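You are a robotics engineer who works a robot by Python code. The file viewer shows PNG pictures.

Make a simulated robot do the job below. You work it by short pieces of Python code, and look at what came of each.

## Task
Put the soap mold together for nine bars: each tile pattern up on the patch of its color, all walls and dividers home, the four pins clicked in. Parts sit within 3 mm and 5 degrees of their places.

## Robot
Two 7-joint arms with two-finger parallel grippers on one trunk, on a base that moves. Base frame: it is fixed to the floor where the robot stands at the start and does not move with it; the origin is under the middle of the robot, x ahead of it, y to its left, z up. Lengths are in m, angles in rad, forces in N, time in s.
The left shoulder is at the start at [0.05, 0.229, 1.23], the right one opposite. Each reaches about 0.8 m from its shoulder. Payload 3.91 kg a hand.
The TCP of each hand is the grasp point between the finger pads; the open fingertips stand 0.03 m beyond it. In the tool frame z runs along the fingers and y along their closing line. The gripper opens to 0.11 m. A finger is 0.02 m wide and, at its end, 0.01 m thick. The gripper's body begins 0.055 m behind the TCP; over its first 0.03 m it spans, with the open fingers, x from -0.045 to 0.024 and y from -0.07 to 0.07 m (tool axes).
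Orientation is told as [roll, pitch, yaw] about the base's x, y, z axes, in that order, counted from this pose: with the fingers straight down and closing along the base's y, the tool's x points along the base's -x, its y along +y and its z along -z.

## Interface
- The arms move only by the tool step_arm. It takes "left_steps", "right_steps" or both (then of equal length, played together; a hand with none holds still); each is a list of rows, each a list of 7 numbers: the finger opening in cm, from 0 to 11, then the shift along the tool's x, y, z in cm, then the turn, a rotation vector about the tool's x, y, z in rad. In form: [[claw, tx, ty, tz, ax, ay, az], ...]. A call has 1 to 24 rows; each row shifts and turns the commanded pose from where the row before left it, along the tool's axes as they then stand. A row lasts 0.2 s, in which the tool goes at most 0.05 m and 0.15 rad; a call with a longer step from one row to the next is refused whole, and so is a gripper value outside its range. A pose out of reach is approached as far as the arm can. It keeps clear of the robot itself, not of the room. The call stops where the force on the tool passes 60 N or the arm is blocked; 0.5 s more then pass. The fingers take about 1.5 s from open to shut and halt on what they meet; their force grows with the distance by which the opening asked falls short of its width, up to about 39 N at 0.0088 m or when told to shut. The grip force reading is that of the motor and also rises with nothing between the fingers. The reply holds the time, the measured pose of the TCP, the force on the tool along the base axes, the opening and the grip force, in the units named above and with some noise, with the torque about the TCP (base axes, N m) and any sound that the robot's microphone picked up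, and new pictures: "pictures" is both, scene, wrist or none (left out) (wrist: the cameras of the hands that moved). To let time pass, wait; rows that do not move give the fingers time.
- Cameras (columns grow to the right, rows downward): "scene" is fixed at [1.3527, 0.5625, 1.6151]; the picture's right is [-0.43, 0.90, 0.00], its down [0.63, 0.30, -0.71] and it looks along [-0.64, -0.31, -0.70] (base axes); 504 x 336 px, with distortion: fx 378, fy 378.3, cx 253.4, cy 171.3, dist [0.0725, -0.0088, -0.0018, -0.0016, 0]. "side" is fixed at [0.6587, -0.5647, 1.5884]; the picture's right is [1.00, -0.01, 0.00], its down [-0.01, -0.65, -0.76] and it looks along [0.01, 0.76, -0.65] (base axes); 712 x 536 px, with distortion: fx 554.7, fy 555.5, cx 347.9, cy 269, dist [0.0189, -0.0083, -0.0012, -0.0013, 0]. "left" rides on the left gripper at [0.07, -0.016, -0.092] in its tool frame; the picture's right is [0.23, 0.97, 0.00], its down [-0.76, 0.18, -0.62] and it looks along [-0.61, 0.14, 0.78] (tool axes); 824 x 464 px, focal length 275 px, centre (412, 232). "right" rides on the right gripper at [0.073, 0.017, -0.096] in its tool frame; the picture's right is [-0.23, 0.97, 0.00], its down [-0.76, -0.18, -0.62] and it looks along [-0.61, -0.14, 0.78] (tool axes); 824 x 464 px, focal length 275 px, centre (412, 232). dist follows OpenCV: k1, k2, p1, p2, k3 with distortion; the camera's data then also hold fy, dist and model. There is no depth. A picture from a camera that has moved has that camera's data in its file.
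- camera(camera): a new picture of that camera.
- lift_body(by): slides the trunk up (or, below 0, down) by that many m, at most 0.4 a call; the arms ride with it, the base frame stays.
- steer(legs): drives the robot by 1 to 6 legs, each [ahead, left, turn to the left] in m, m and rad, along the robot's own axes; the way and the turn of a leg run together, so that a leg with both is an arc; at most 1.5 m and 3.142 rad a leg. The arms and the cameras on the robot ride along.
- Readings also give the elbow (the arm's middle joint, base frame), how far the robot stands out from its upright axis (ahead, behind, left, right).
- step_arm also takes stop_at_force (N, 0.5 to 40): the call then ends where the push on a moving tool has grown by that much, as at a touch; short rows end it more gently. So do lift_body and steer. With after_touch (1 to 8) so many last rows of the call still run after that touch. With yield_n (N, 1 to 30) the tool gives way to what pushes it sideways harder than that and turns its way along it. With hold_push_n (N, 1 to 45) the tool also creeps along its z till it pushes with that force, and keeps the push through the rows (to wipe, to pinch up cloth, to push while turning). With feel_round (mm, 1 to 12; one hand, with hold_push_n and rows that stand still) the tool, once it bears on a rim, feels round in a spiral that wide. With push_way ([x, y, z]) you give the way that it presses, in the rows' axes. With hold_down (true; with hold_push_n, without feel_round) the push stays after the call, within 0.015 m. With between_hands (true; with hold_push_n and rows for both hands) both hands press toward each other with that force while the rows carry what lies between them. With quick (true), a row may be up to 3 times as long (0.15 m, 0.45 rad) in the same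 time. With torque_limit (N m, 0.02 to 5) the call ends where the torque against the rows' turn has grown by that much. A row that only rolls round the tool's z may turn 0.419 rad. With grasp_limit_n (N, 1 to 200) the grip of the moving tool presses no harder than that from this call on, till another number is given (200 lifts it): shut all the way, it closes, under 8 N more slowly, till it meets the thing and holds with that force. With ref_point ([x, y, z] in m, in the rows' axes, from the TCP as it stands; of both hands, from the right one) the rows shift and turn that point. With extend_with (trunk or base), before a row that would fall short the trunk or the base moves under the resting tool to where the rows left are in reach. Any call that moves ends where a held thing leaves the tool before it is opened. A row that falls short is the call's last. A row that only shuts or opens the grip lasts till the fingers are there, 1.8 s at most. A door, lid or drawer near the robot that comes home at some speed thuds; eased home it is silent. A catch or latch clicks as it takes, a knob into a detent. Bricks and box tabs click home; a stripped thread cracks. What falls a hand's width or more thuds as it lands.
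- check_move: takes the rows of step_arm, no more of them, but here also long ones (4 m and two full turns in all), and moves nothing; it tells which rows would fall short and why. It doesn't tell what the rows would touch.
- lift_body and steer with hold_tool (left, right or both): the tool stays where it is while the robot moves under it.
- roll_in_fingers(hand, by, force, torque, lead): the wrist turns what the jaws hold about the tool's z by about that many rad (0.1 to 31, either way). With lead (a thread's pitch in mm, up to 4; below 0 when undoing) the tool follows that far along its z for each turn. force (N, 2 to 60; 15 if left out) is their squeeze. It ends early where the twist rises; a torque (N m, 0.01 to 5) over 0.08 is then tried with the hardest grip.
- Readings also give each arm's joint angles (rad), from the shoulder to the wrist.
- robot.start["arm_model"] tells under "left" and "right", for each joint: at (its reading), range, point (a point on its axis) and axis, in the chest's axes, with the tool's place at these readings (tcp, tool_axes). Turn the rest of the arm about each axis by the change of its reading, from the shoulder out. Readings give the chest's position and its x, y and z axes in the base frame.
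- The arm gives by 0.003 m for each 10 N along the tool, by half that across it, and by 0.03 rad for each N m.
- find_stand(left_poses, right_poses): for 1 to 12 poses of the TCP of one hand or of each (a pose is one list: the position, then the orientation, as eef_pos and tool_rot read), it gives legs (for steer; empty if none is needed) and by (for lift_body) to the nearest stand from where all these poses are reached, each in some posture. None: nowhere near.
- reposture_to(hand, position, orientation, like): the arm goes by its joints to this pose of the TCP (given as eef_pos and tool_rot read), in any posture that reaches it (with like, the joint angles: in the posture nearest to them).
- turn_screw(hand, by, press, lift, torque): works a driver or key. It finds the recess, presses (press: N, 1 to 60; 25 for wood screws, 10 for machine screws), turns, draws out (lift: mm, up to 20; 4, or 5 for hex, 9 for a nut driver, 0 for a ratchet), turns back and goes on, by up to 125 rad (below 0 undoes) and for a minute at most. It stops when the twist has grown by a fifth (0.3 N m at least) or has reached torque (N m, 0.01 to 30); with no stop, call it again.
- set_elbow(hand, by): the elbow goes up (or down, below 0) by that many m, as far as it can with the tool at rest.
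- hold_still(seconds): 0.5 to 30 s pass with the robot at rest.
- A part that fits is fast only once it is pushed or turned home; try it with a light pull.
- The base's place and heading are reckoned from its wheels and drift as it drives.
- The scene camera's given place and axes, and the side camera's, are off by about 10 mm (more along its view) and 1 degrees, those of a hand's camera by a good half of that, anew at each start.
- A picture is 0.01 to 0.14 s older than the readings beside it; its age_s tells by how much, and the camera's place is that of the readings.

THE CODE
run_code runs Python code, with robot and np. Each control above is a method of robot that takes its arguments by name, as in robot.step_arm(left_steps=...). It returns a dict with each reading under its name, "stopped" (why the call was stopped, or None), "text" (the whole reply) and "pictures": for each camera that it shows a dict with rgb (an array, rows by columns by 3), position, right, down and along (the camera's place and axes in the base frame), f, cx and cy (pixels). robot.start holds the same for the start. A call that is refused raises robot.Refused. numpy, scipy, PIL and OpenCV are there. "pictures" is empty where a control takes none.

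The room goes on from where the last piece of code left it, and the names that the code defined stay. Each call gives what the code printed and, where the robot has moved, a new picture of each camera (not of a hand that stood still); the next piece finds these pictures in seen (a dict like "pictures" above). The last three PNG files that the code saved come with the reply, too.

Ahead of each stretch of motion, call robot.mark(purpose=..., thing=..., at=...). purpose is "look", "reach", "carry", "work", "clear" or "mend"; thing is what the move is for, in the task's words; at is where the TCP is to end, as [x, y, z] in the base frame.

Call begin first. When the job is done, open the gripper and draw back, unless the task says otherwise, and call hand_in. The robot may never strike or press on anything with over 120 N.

Request:
begin()

```text
The code runs in /workdir/runs/start0.
t: 0.0
left_eef_pos: [0.4729, 0.3405, 1.104]
left_tool_rot: [0.001, -0.001, 0.0]
left_wrist_force: [0.1, -0.6, -0.3]
left_torque: [-0.01, 0.01, 0.02]
left_gripper_width: 0.11
left_grasp_force: 0.0
left_joint angles: [1.676, 1.063, -1.513, 1.656, -1.506, 1.716, -2.541]
left_elbow: [0.2175, 0.489, 1.2485]
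right_eef_pos: [0.4436, -0.0613, 1.103]
right_tool_rot: [-0.001, 0.0, 0.0]
right_wrist_force: [-0.2, 0.2, -0.5]
right_torque: [-0.01, -0.01, -0.03]
right_gripper_width: 0.11
right_grasp_force: 0.0
right_joint angles: [1.449, 0.387, -1.22, 1.698, 1.494, -1.887, 1.278]
right_elbow: [0.3436, -0.3264, 1.2021]
trunk travel left (down, up): [-0.45, 0.053]
robot x, y, heading: [0.0004, 0.0004, 0.002]
stands out: [0.521, 0.295, 0.553, 0.394]
chest position: [0.0008, 0.0004, 1.2308]
chest axes: [[1.0, 0.0, 0.0], [0.0, 1.0, 0.0], [0.0, 0.0, 1.0]]
at 0 s; pictures: scene, right, left, side
```

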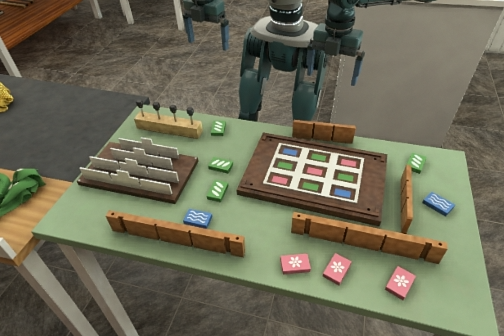

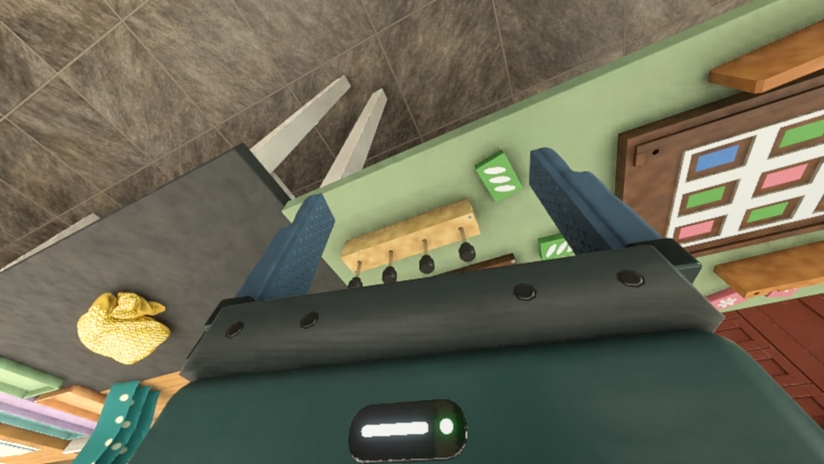

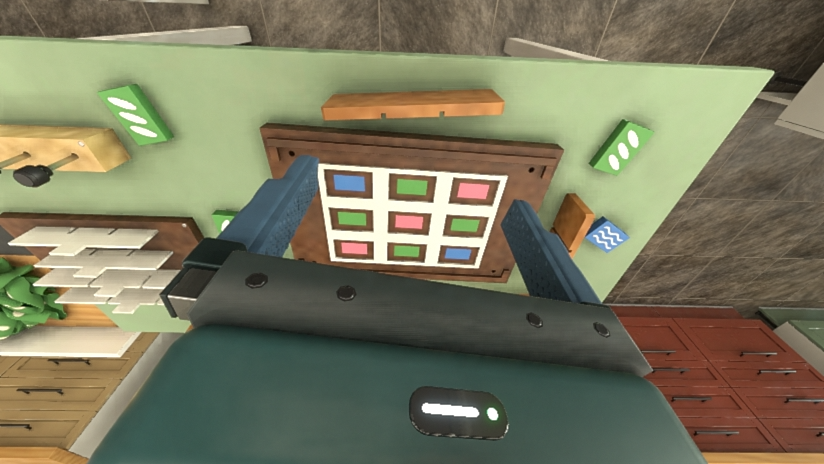

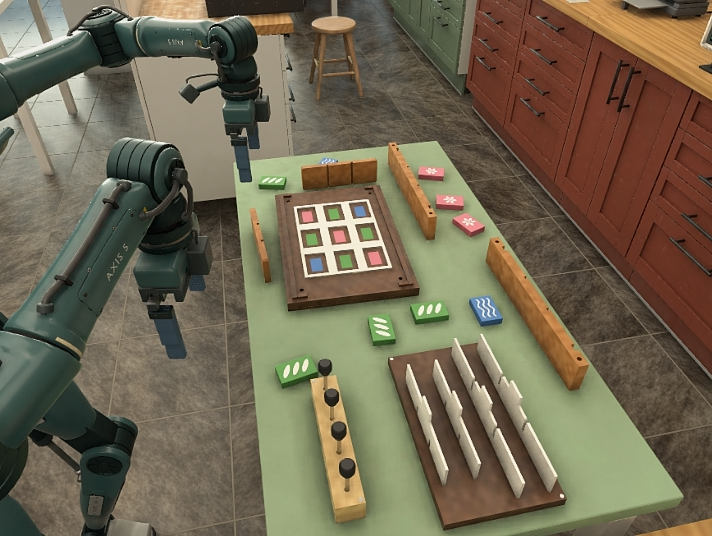

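```python
import cv2, json, os
from PIL import Image
S=robot.start
print(S.keys())
for k,v in S['pictures'].items():
    print(k,{a:(b if a!='rgb' else b.shape) for a,b in v.items()})
print(json.dumps(S['arm_model'],default=str))
def crop(p,box,scale,name):
    im=p['rgb'] if isinstance(p,dict) else p
    x0,y0,x1,y1=box
    c=cv2.resize(im[y0:y1,x0:x1],None,fx=scale,fy=scale,interpolation=cv2.INTER_CUBIC)
    Image.fromarray(c).save(name)
P0=S['pictures']
crop(P0['scene'],(60,80,480,320),3.6,'a.png')
crop(P0['side'],(230,130,500,350),5,'b.png')
crop(P0['side'],(260,220,620,536),4,'c.png')
```

```text
dict_keys(['stopped', 'text', 't', 'left_eef_pos', 'left_tool_rot', 'left_wrist_force', 'left_torque', 'left_gripper_width', 'left_grasp_force', 'left_joint angles', 'left_elbow', 'right_eef_pos', 'right_tool_rot', 'right_wrist_force', 'right_torque', 'right_gripper_width', 'right_grasp_force', 'right_joint angles', 'right_elbow', 'trunk travel left (down, up)', 'robot x, y, heading', 'stands out', 'chest position', 'chest axes', 'pictures', 'arm_model'])
scene {'position': array([1.3527, 0.5625, 1.6151]), 'right': array([-0.4325,  0.9017,  0.    ]), 'down': array([ 0.6314,  0.3028, -0.7139]), 'along': array([-0.6437, -0.3087, -0.7003]), 'f': 378.0, 'cx': 253.4, 'cy': 171.3, 'fy': 378.3, 'dist': array([ 0.0725, -0.0088, -0.0018, -0.0016,  0.    ]), 'model': 'radial', 'age_s': 0.07, 'rgb': (336, 504, 3)}
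right {'position': array([ 0.3714, -0.045 ,  1.1988]), 'right': array([2.247e-01, 9.744e-01, 3.000e-04]), 'down': array([ 0.7609, -0.1757,  0.6246]), 'along': array([ 0.6087, -0.1401, -0.781 ]), 'f': 275.1, 'cx': 412.0, 'cy': 232.0, 'age_s': 0.03, 'rgb': (464, 824, 3)}
left {'position': array([0.404 , 0.3221, 1.1948]), 'right': array([-2.290e-01,  9.734e-01,  5.000e-04]), 'down': array([0.7613, 0.1787, 0.6233]), 'along': array([ 0.6067,  0.1431, -0.782 ]), 'f': 275.1, 'cx': 412.0, 'cy': 232.0, 'age_s': 0.05, 'rgb': (464, 824, 3)}
side {'position': array([ 0.6587, -0.5647,  1.5884]), 'right': array([ 0.9999, -0.0119,  0.    ]), 'down': array([-0.0078, -0.6528, -0.7575]), 'along': array([ 0.0091,  0.7574, -0.6529]), 'f': 554.7, 'cx': 347.9, 'cy': 269.0, 'fy': 555.5, 'dist': array([ 0.0189, -0.0083, -0.0012, -0.0013,  0.    ]), 'model': 'radial', 'age_s': 0.101, 'rgb': (536, 712, 3)}
{"left": {"at": [1.67604, 1.06291, -1.51285, 1.65579, -1.50639, 1.71548, -2.54155], "range": [[-1.15192, 2.96706], [-0.40143, 2.56563], [-2.56563, 2.56563], [0.03491, 2.51327], [-2.86234, 2.86234], [-2.00713, 2.00713], [-3.00197, 3.00197]], "point": [[0.05, 0.1646, 0.0], [0.05, 0.229, 0.0], [0.095, 0.3103, 0.0048], [0.2172, 0.4902, 0.0188], [0.3067, 0.4532, 0.0339], [0.4734, 0.3394, 0.0634], [0.4734, 0.3393, 0.0084]], "axis": [[0.0, -1.0, 0.0], [-0.105, 0.0, 0.9945], [-0.4836, -0.8738, -0.0511], [0.1551, -0.0281, -0.9875], [-0.8172, 0.558, -0.1443], [0.5639, 0.8258, -0.0001], [0.0, 0.0001, 1.0]], "slides": [false, false, false, false, false, false, false], "tcp": [0.4734, 0.3393, -0.1266], "tool_axes": [[-1.0, -0.001, 0.0], [-0.001, 1.0, -0.0001], [0.0, -0.0001, -1.0]]}, "right": {"at": [1.4495, 0.38781, -1.21911, 1.69838, 1.49383, -1.88688, 1.27828], "range": [[-1.15192, 2.96706], [-0.40143, 2.56563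], [-2.56563, 2.56563], [0.03491, 2.51327], [-2.86234, 2.86234], [-2.00713, 2.00713], [-3.00197, 3.00197]], "point": [[0.05, -0.1646, 0.0], [0.05, -0.229, 0.0], [0.1355, -0.2642, -0.0104], [0.3427, -0.3289, -0.0288], [0.3883, -0.2468, -0.0004], [0.4442, -0.0611, 0.063], [0.4442, -0.0611, 0.008]], "axis": [[0.0, -1.0, 0.0], [-0.1211, 0.0, -0.9926], [0.9189, -0.3782, -0.1121], [-0.0156, -0.3189, 0.9477], [0.274, 0.9101, 0.3107], [0.9575, -0.2883, 0.0], [0.0, 0.0, -1.0]], "slides": [false, false, false, false, false, false, false], "tcp": [0.4442, -0.0611, -0.127], "tool_axes": [[-1.0, 0.0, 0.0], [0.0, 1.0, 0.0], [0.0, 0.0, -1.0]]}}
at 0 s; pictures: a.png, b.png, c.png
```

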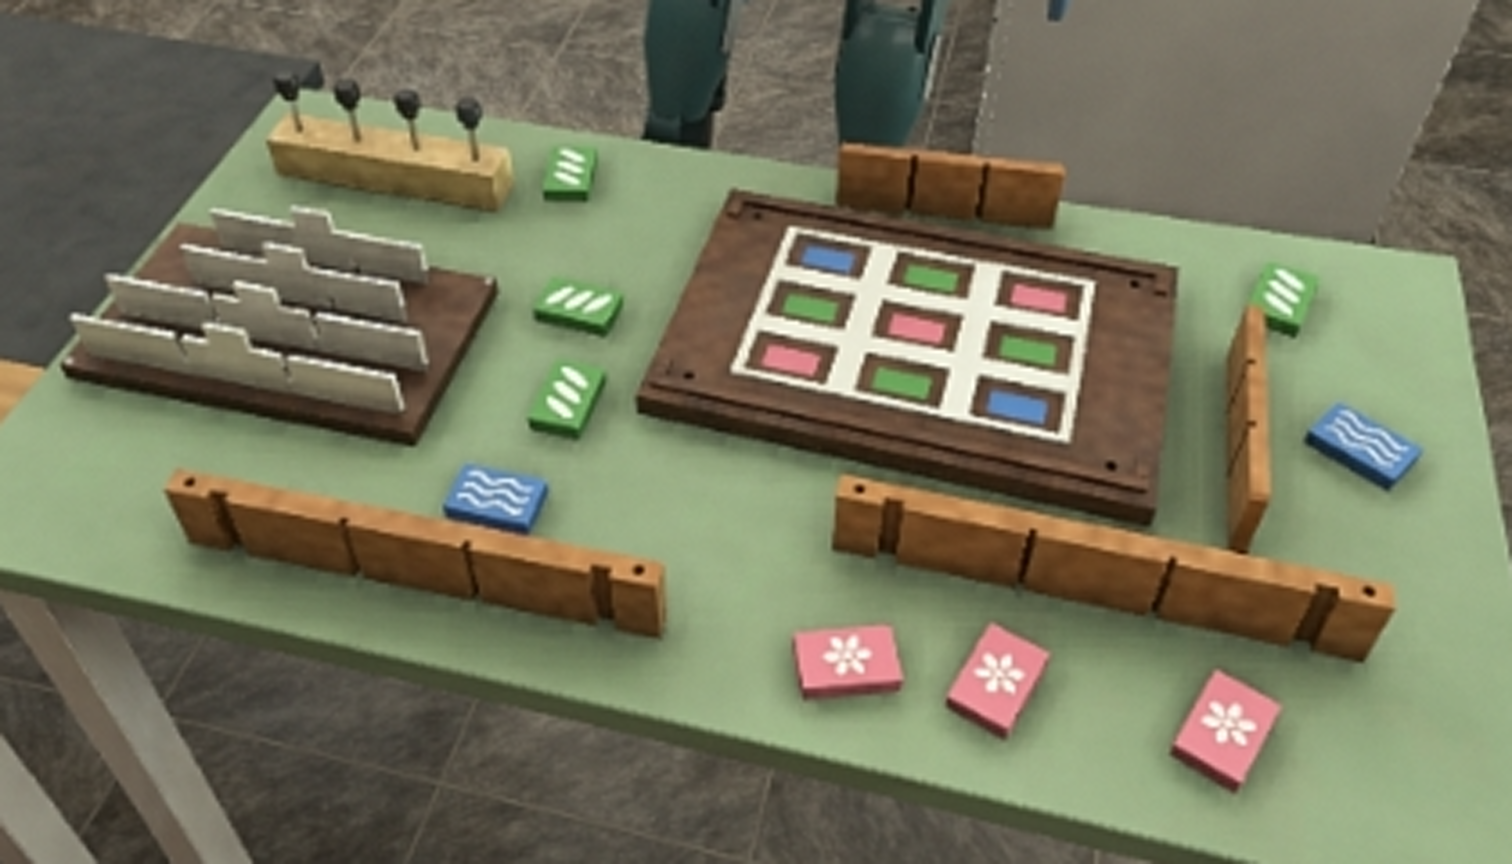

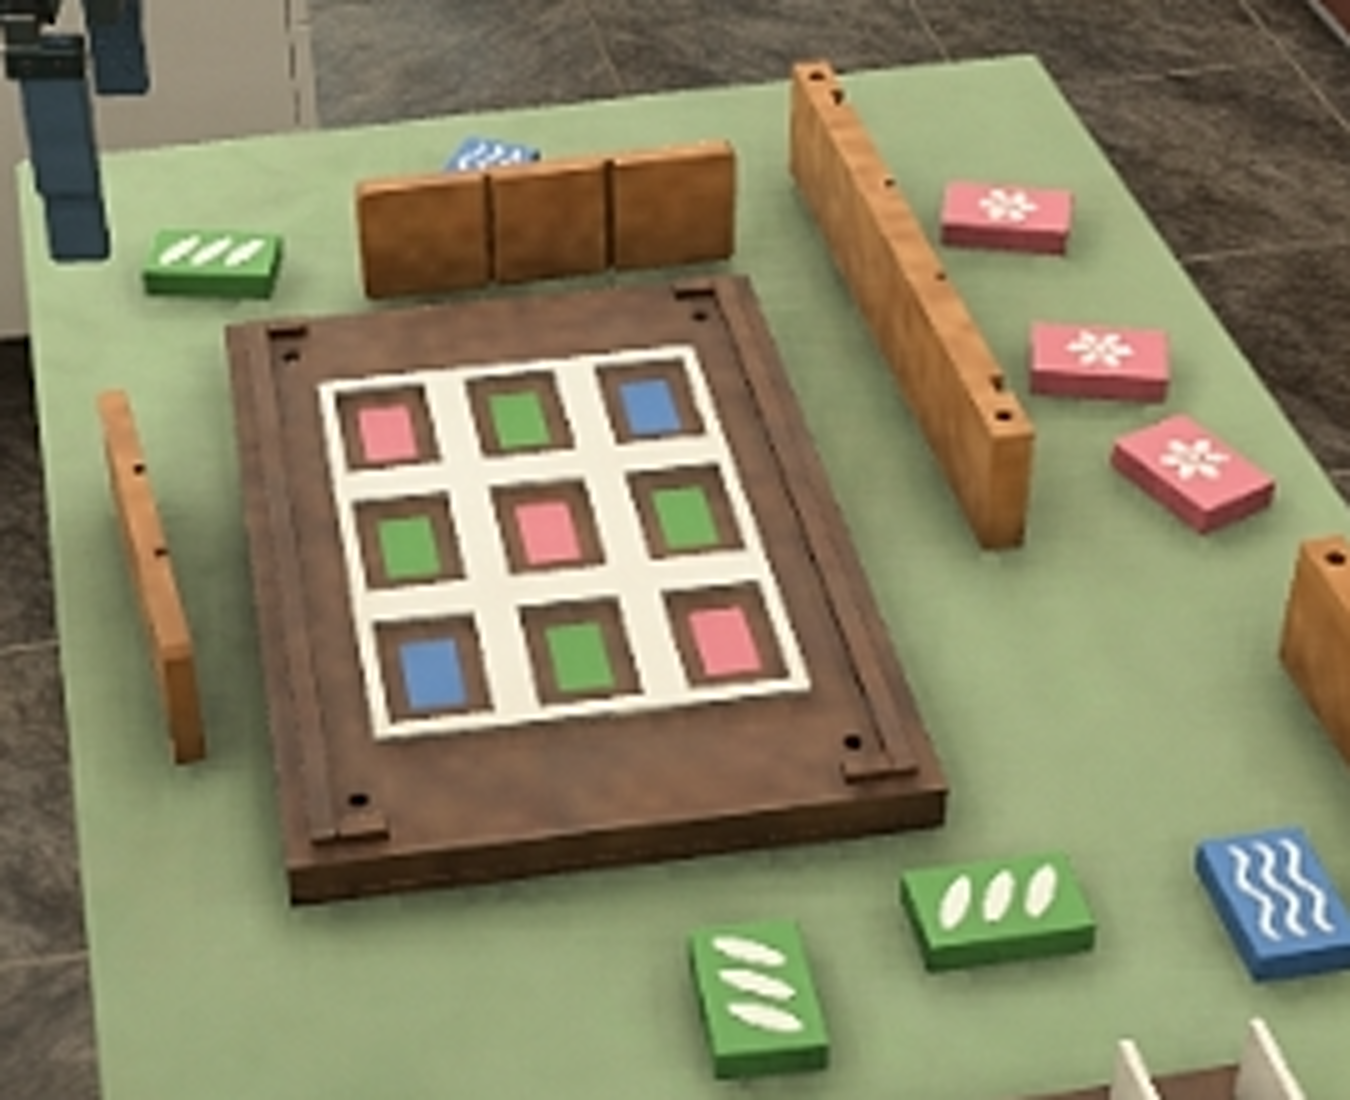

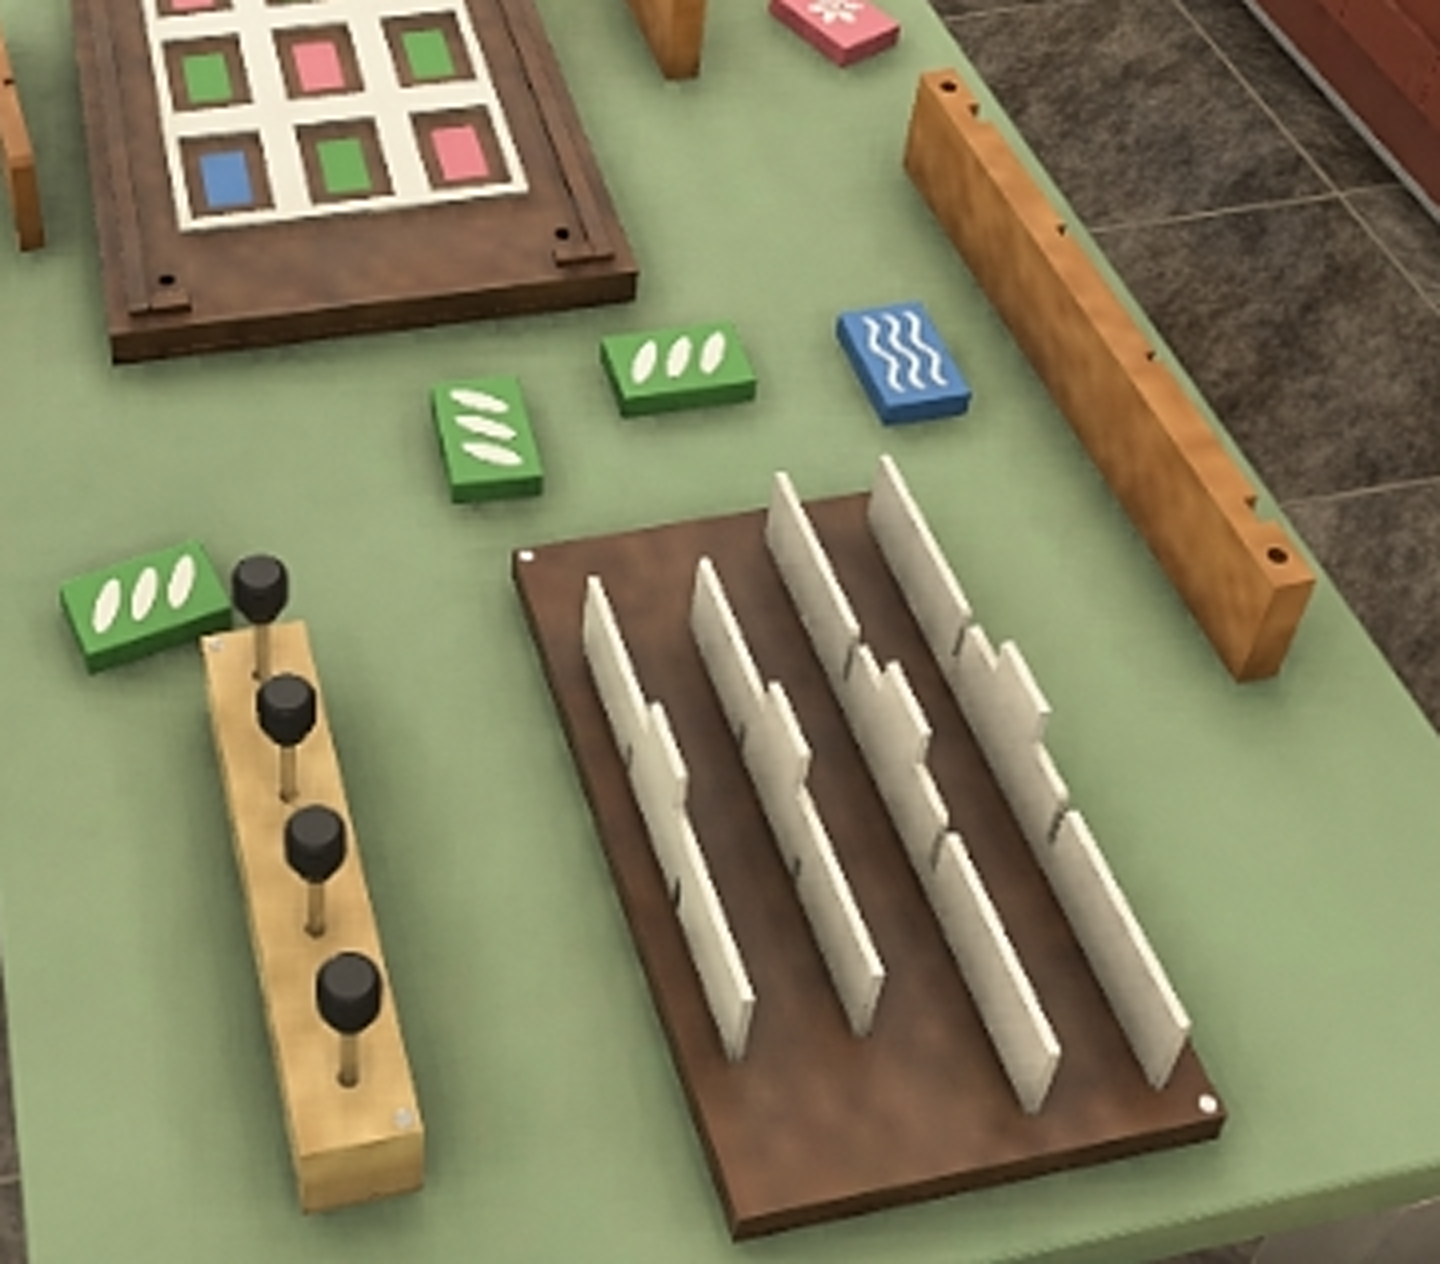

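```python
def grab(cam,n=6):
    ims=[];p=None;ps=[]
    for i in range(n):
        r=robot.camera(camera=cam)
        p=r['pictures'][cam]; ims.append(p['rgb'].astype(np.float32)); ps.append(p)
    q=dict(p); q['rgb']=np.clip(np.mean(ims,0)+0.5,0,255).astype(np.uint8); q['flt']=np.mean(ims,0)
    for k in ('position','right','down','along'):
        q[k]=np.mean([x[k] for x in ps],0)
    q['spread']=np.std([x['position'] for x in ps],0)
    return q
A0={c:grab(c) for c in ('scene','side','left','right')}
r=robot.camera(camera='left'); print(r['text'])
for c in A0: print(c,A0[c]['position'],A0[c]['spread'])
crop(A0['left'],(240,70,680,300),3.5,'a.png')
crop(A0['left'],(0,60,300,340),4,'b.png')
crop(A0['right'],(320,20,824,320),3,'c.png')
```

```text
taken
scene [1.3527 0.5625 1.6151] [2.22044605e-16 0.00000000e+00 0.00000000e+00]
side [ 0.6587 -0.5647  1.5884] [0.00000000e+00 1.11022302e-16 0.00000000e+00]
left [0.404  0.3221 1.1948] [5.55111512e-17 0.00000000e+00 0.00000000e+00]
right [ 0.3714 -0.045   1.1988] [0.0000000e+00 6.9388939e-18 0.0000000e+00]
at 0 s; pictures: a.png, b.png, c.png
```

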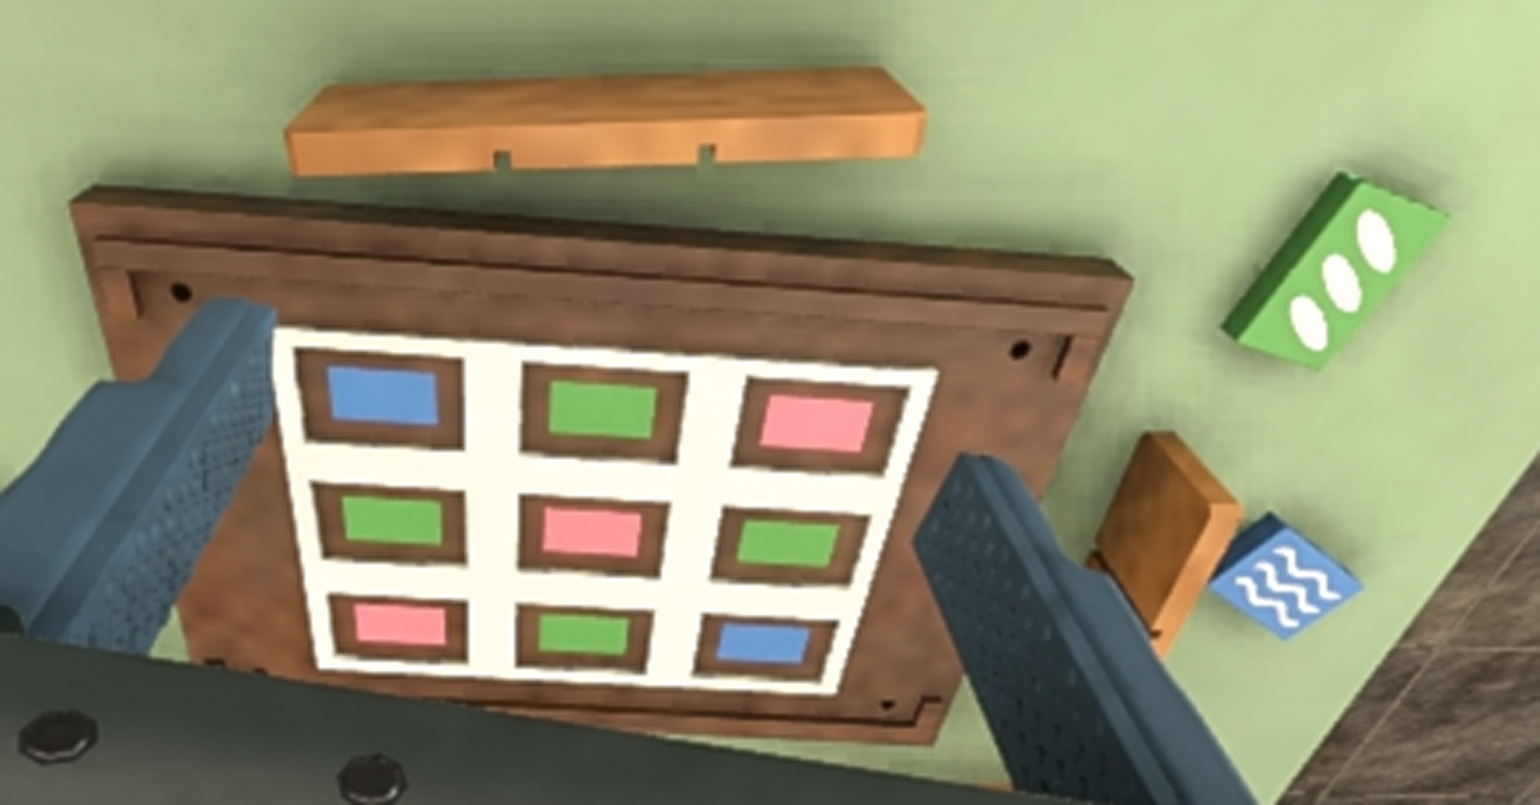

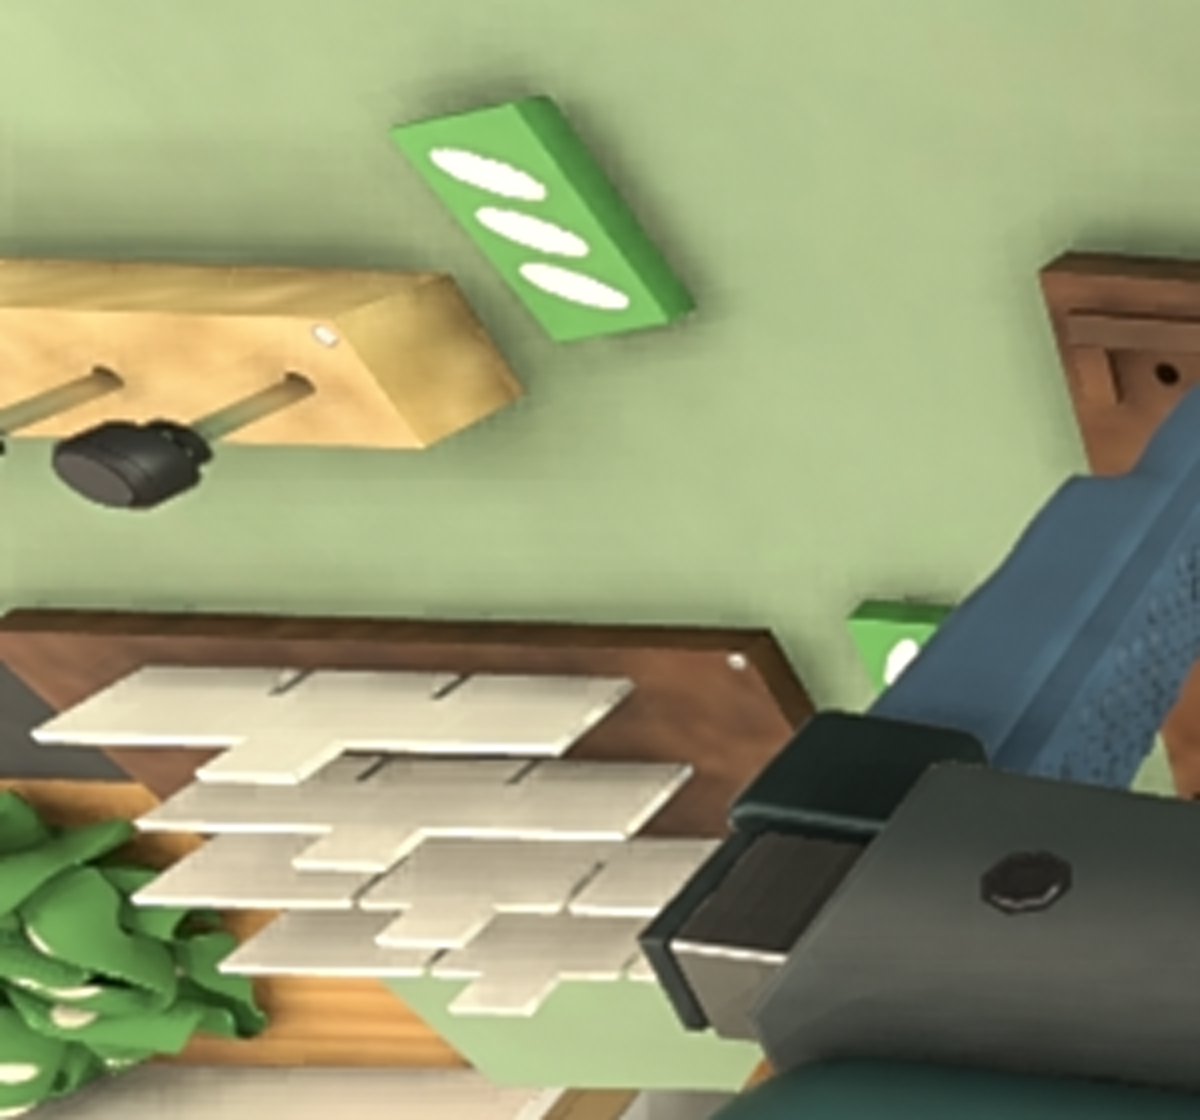

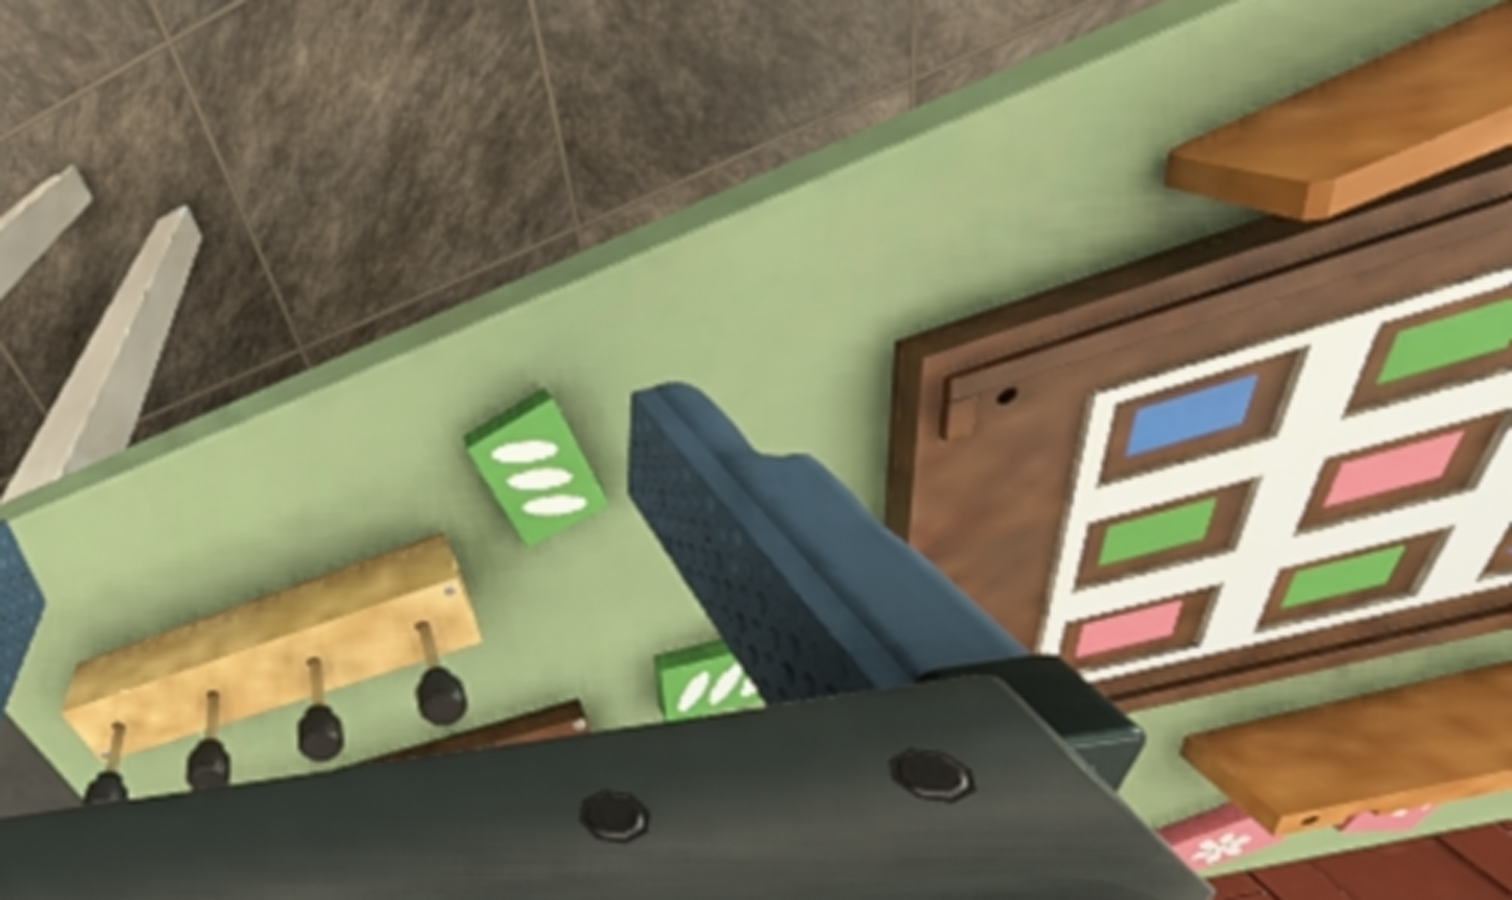

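```python
from scipy.spatial.transform import Rotation as Rot
from scipy.optimize import least_squares
from scipy import ndimage as ndi
np.set_printoptions(precision=4,suppress=True,linewidth=160)
def camR(p):
    M=np.array([p['right'],p['down'],p['along']]).T
    u,s,vt=np.linalg.svd(M); return u@vt
class Cam:
    def __init__(s,p,R=None,t=None):
        s.p=p; s.R=camR(p) if R is None else R; s.t=np.array(p['position']) if t is None else t
        s.f=p['f']; s.fy=p.get('fy',p['f']); s.cx=p['cx']; s.cy=p['cy']; s.d=np.array(p.get('dist',np.zeros(5)))
    def dist(s,x,y):
        k1,k2,p1,p2,k3=s.d; r2=x*x+y*y; g=1+k1*r2+k2*r2*r2+k3*r2**3
        return x*g+2*p1*x*y+p2*(r2+2*x*x), y*g+p1*(r2+2*y*y)+2*p2*x*y
    def proj(s,X):
        Xc=(np.asarray(X,float)-s.t)@s.R
        x,y=s.dist(Xc[...,0]/Xc[...,2],Xc[...,1]/Xc[...,2])
        return np.stack([s.f*x+s.cx-PO,s.fy*y+s.cy-PO],-1)
    def ray(s,uv):
        uv=np.asarray(uv,float); xd=(uv[...,0]+PO-s.cx)/s.f; yd=(uv[...,1]+PO-s.cy)/s.fy
        x,y=xd.copy(),yd.copy()
        for i in range(8):
            a,b=s.dist(x,y); x=x+(xd-a); y=y+(yd-b)
        d=np.stack([x,y,np.ones_like(x)],-1)@s.R.T
        return d/np.linalg.norm(d,axis=-1,keepdims=True)
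    def onz(s,uv,z):
        d=s.ray(uv); k=(z-s.t[2])/d[...,2]; return s.t+d*k[...,None]
    def moved(s,v):
        return Cam(s.p,s.R@Rot.from_rotvec(v[3:6]).as_matrix(),s.t+s.R@v[:3])
PO=0.5  # pixel index -> continuous coordinate
def tri(cams,uvs):
    A=np.zeros((3,3));b=np.zeros(3)
    for c,uv in zip(cams,uvs):
        d=c.ray(uv);M=np.eye(3)-np.outer(d,d);A+=M;b+=M@c.t
    return np.linalg.solve(A,b)
C0={c:Cam(A0[c]) for c in A0}
def blob(p,uv,r=14,tol=30):
    im=p['flt'] if 'flt' in p else p['rgb'].astype(np.float32)
    u,v=int(round(uv[0])),int(round(uv[1]))
    x0,y0=max(u-r,0),max(v-r,0)
    w=im[y0:v+r+1,x0:u+r+1]; c=im[v-1:v+2,u-1:u+2].reshape(-1,3).mean(0)
    d=np.linalg.norm(w-c,axis=2); lab,n=ndi.label(d<tol); m=lab==lab[v-y0,u-x0]
    ys,xs=np.nonzero(m); return np.array([xs.mean()+x0,ys.mean()+y0]),m.sum()
# patches index (i along x: 0 near, j along y: 0 at -y)
def z2(pts,box,sc): return [((x+0.5)/sc-0.5+box[0],(y+0.5)/sc-0.5+box[1]) for x,y in pts]
pp={}
pp['scene']=z2([(828,260),(930,278),(1038,298),(810,308),(916,328),(1027,350),(791,359),(901,382),(1017,406)],(60,80),3.6)
pp['side']=z2([(433,675),(408,546),(388,433),(580,656),(548,531),(518,420),(725,640),(686,517),(651,407)],(230,130),5)
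pp['left']=z2([(383,396),(602,409),(815,422),(392,520),(592,531),(787,543),(400,624),(584,634),(762,644)],(240,70),3.5)
pp['right']=z2([(1193,414),None or (1450,343),(0,0),(1157,533),(1392,469),(0,0),(1128,628),(1342,577),(0,0)],(320,20),3)
PU={}
for c in pp:
    for k,uv in enumerate(pp[c]):
        if c=='right' and k in(1,2,5,8): continue
        PU[c,k]=blob(A0[c],uv,r=26,tol=45)
for k in range(9):
    cs=[c for c in pp if (c,k) in PU]
    X=tri([C0[c] for c in cs],[PU[c,k][0] for c in cs])
    print(k,X,[ (c,np.round(C0[c].proj(X)-PU[c,k][0],1),PU[c,k][1]) for c in cs])
```

```text
0 [0.5895 0.2892 0.8817] [('scene', array([-7.7,  5.1]), np.int64(61)), ('side', array([-8.5, -6.7]), np.int64(128)), ('left', array([4.4, 2.3]), np.int64(412)), ('right', array([ 3.8, -1.4]), np.int64(543))]
1 [0.5769 0.3712 0.8822] [('scene', array([-7.9,  5.1]), np.int64(75)), ('side', array([-8.1, -6.4]), np.int64(119)), ('left', array([6.3, 2.8]), np.int64(419))]
2 [0.5647 0.4524 0.8821] [('scene', array([-8.2,  5.7]), np.int64(68)), ('side', array([-7.3, -5.8]), np.int64(97)), ('left', array([7.3, 3.4]), np.int64(403))]
3 [0.6471 0.2979 0.8815] [('scene', array([-8. ,  5.1]), np.int64(79)), ('side', array([-8.9, -6.3]), np.int64(140)), ('left', array([3.7, 3.1]), np.int64(328)), ('right', array([ 2.6, -1.7]), np.int64(434))]
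4 [0.6348 0.3795 0.8819] [('scene', array([-8.1,  5.3]), np.int64(73)), ('side', array([-8.2, -5.9]), np.int64(111)), ('left', array([4.8, 3.7]), np.int64(308)), ('right', array([ 1. , -1.3]), np.int64(496))]
5 [0.6224 0.4614 0.8815] [('scene', array([-8.4,  5.8]), np.int64(81)), ('side', array([-7.7, -5.3]), np.int64(104)), ('left', array([6.3, 3.8]), np.int64(308))]
6 [0.7052 0.3063 0.8813] [('scene', array([-8. ,  5.2]), np.int64(80)), ('side', array([-9.2, -5.9]), np.int64(129)), ('left', array([2.9, 3.6]), np.int64(248)), ('right', array([ 1.3, -1.8]), np.int64(319))]
7 [0.6927 0.3882 0.8818] [('scene', array([-8.3,  5.4]), np.int64(90)), ('side', array([-8.5, -5.6]), np.int64(117)), ('left', array([4.2, 4.1]), np.int64(246)), ('right', array([-0.1, -1.5]), np.int64(389))]
8 [0.6802 0.4703 0.8808] [('scene', array([-8.5,  6. ]), np.int64(85)), ('side', array([-8.2, -4.8]), np.int64(83)), ('left', array([5.2, 4.1]), np.int64(223))]
at 0 s; pictures: none, as the robot has not moved
```

```python
def Rtool(rpy):
    return Rot.from_euler('xyz',rpy).as_matrix()@np.diag([-1.,1,-1])
def fingerpts(pos,R,w):
    out=[]
    for s in(-1,1):
        for x in(-0.01,0.01):
            for y in (w/2,w/2+0.01):
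                out.append(pos+R@np.array([x,s*y,0.03]))
    return np.array(out)
def ov(p,box,sc,name=None,pts=(),segs=(),grid=0,gain=1.0):
    im=p['flt'] if 'flt' in p else p['rgb'].astype(np.float32)
    x0,y0,x1,y1=box
    c=cv2.resize(im[y0:y1,x0:x1].astype(np.float32),None,fx=sc,fy=sc,interpolation=cv2.INTER_CUBIC)
    c=np.ascontiguousarray(np.clip(c*gain,0,255).astype(np.uint8))
    f=lambda uv:(int(round(((uv[0]-x0+0.5)*sc-0.5)*16)),int(round(((uv[1]-y0+0.5)*sc-0.5)*16)))
    for uv in pts:
        if np.all(np.abs(uv)<5000): cv2.circle(c,f(uv),2*16,(255,0,0),-1,cv2.LINE_AA,4)
    for a,b in segs:
        if np.all(np.abs(a)<5000) and np.all(np.abs(b)<5000): cv2.line(c,f(a),f(b),(255,0,255),1,cv2.LINE_AA,4)
    if name: Image.fromarray(c).save(name)
    return c
FL=fingerpts(np.array(S['left_eef_pos']),Rtool(S['left_tool_rot']),0.11)
FR=fingerpts(np.array(S['right_eef_pos']),Rtool(S['right_tool_rot']),0.11)
a=ov(A0['side'],(215,110,285,195),9,pts=C0['side'].proj(FL),gain=1.4)
b=ov(A0['side'],(135,285,205,370),9,pts=C0['side'].proj(FR),gain=1.4)
Image.fromarray(np.hstack([a,b])).save('a.png')
a=ov(A0['scene'],(170,0,250,95),8,pts=C0['scene'].proj(FR),gain=1.4)
b=ov(A0['scene'],(295,0,375,95),8,pts=C0['scene'].proj(FL),gain=1.4)
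Image.fromarray(np.hstack([a,b])).save('b.png')
a=ov(A0['left'],(200,130,620,300),3.5,pts=C0['left'].proj(FL),gain=1.4)
b=ov(A0['right'],(220,130,640,300),3.5,pts=C0['right'].proj(FR),gain=1.4)
Image.fromarray(np.vstack([a,b])).save('c.png')
```

```text
at 0 s; pictures: a.png, b.png, c.png
```

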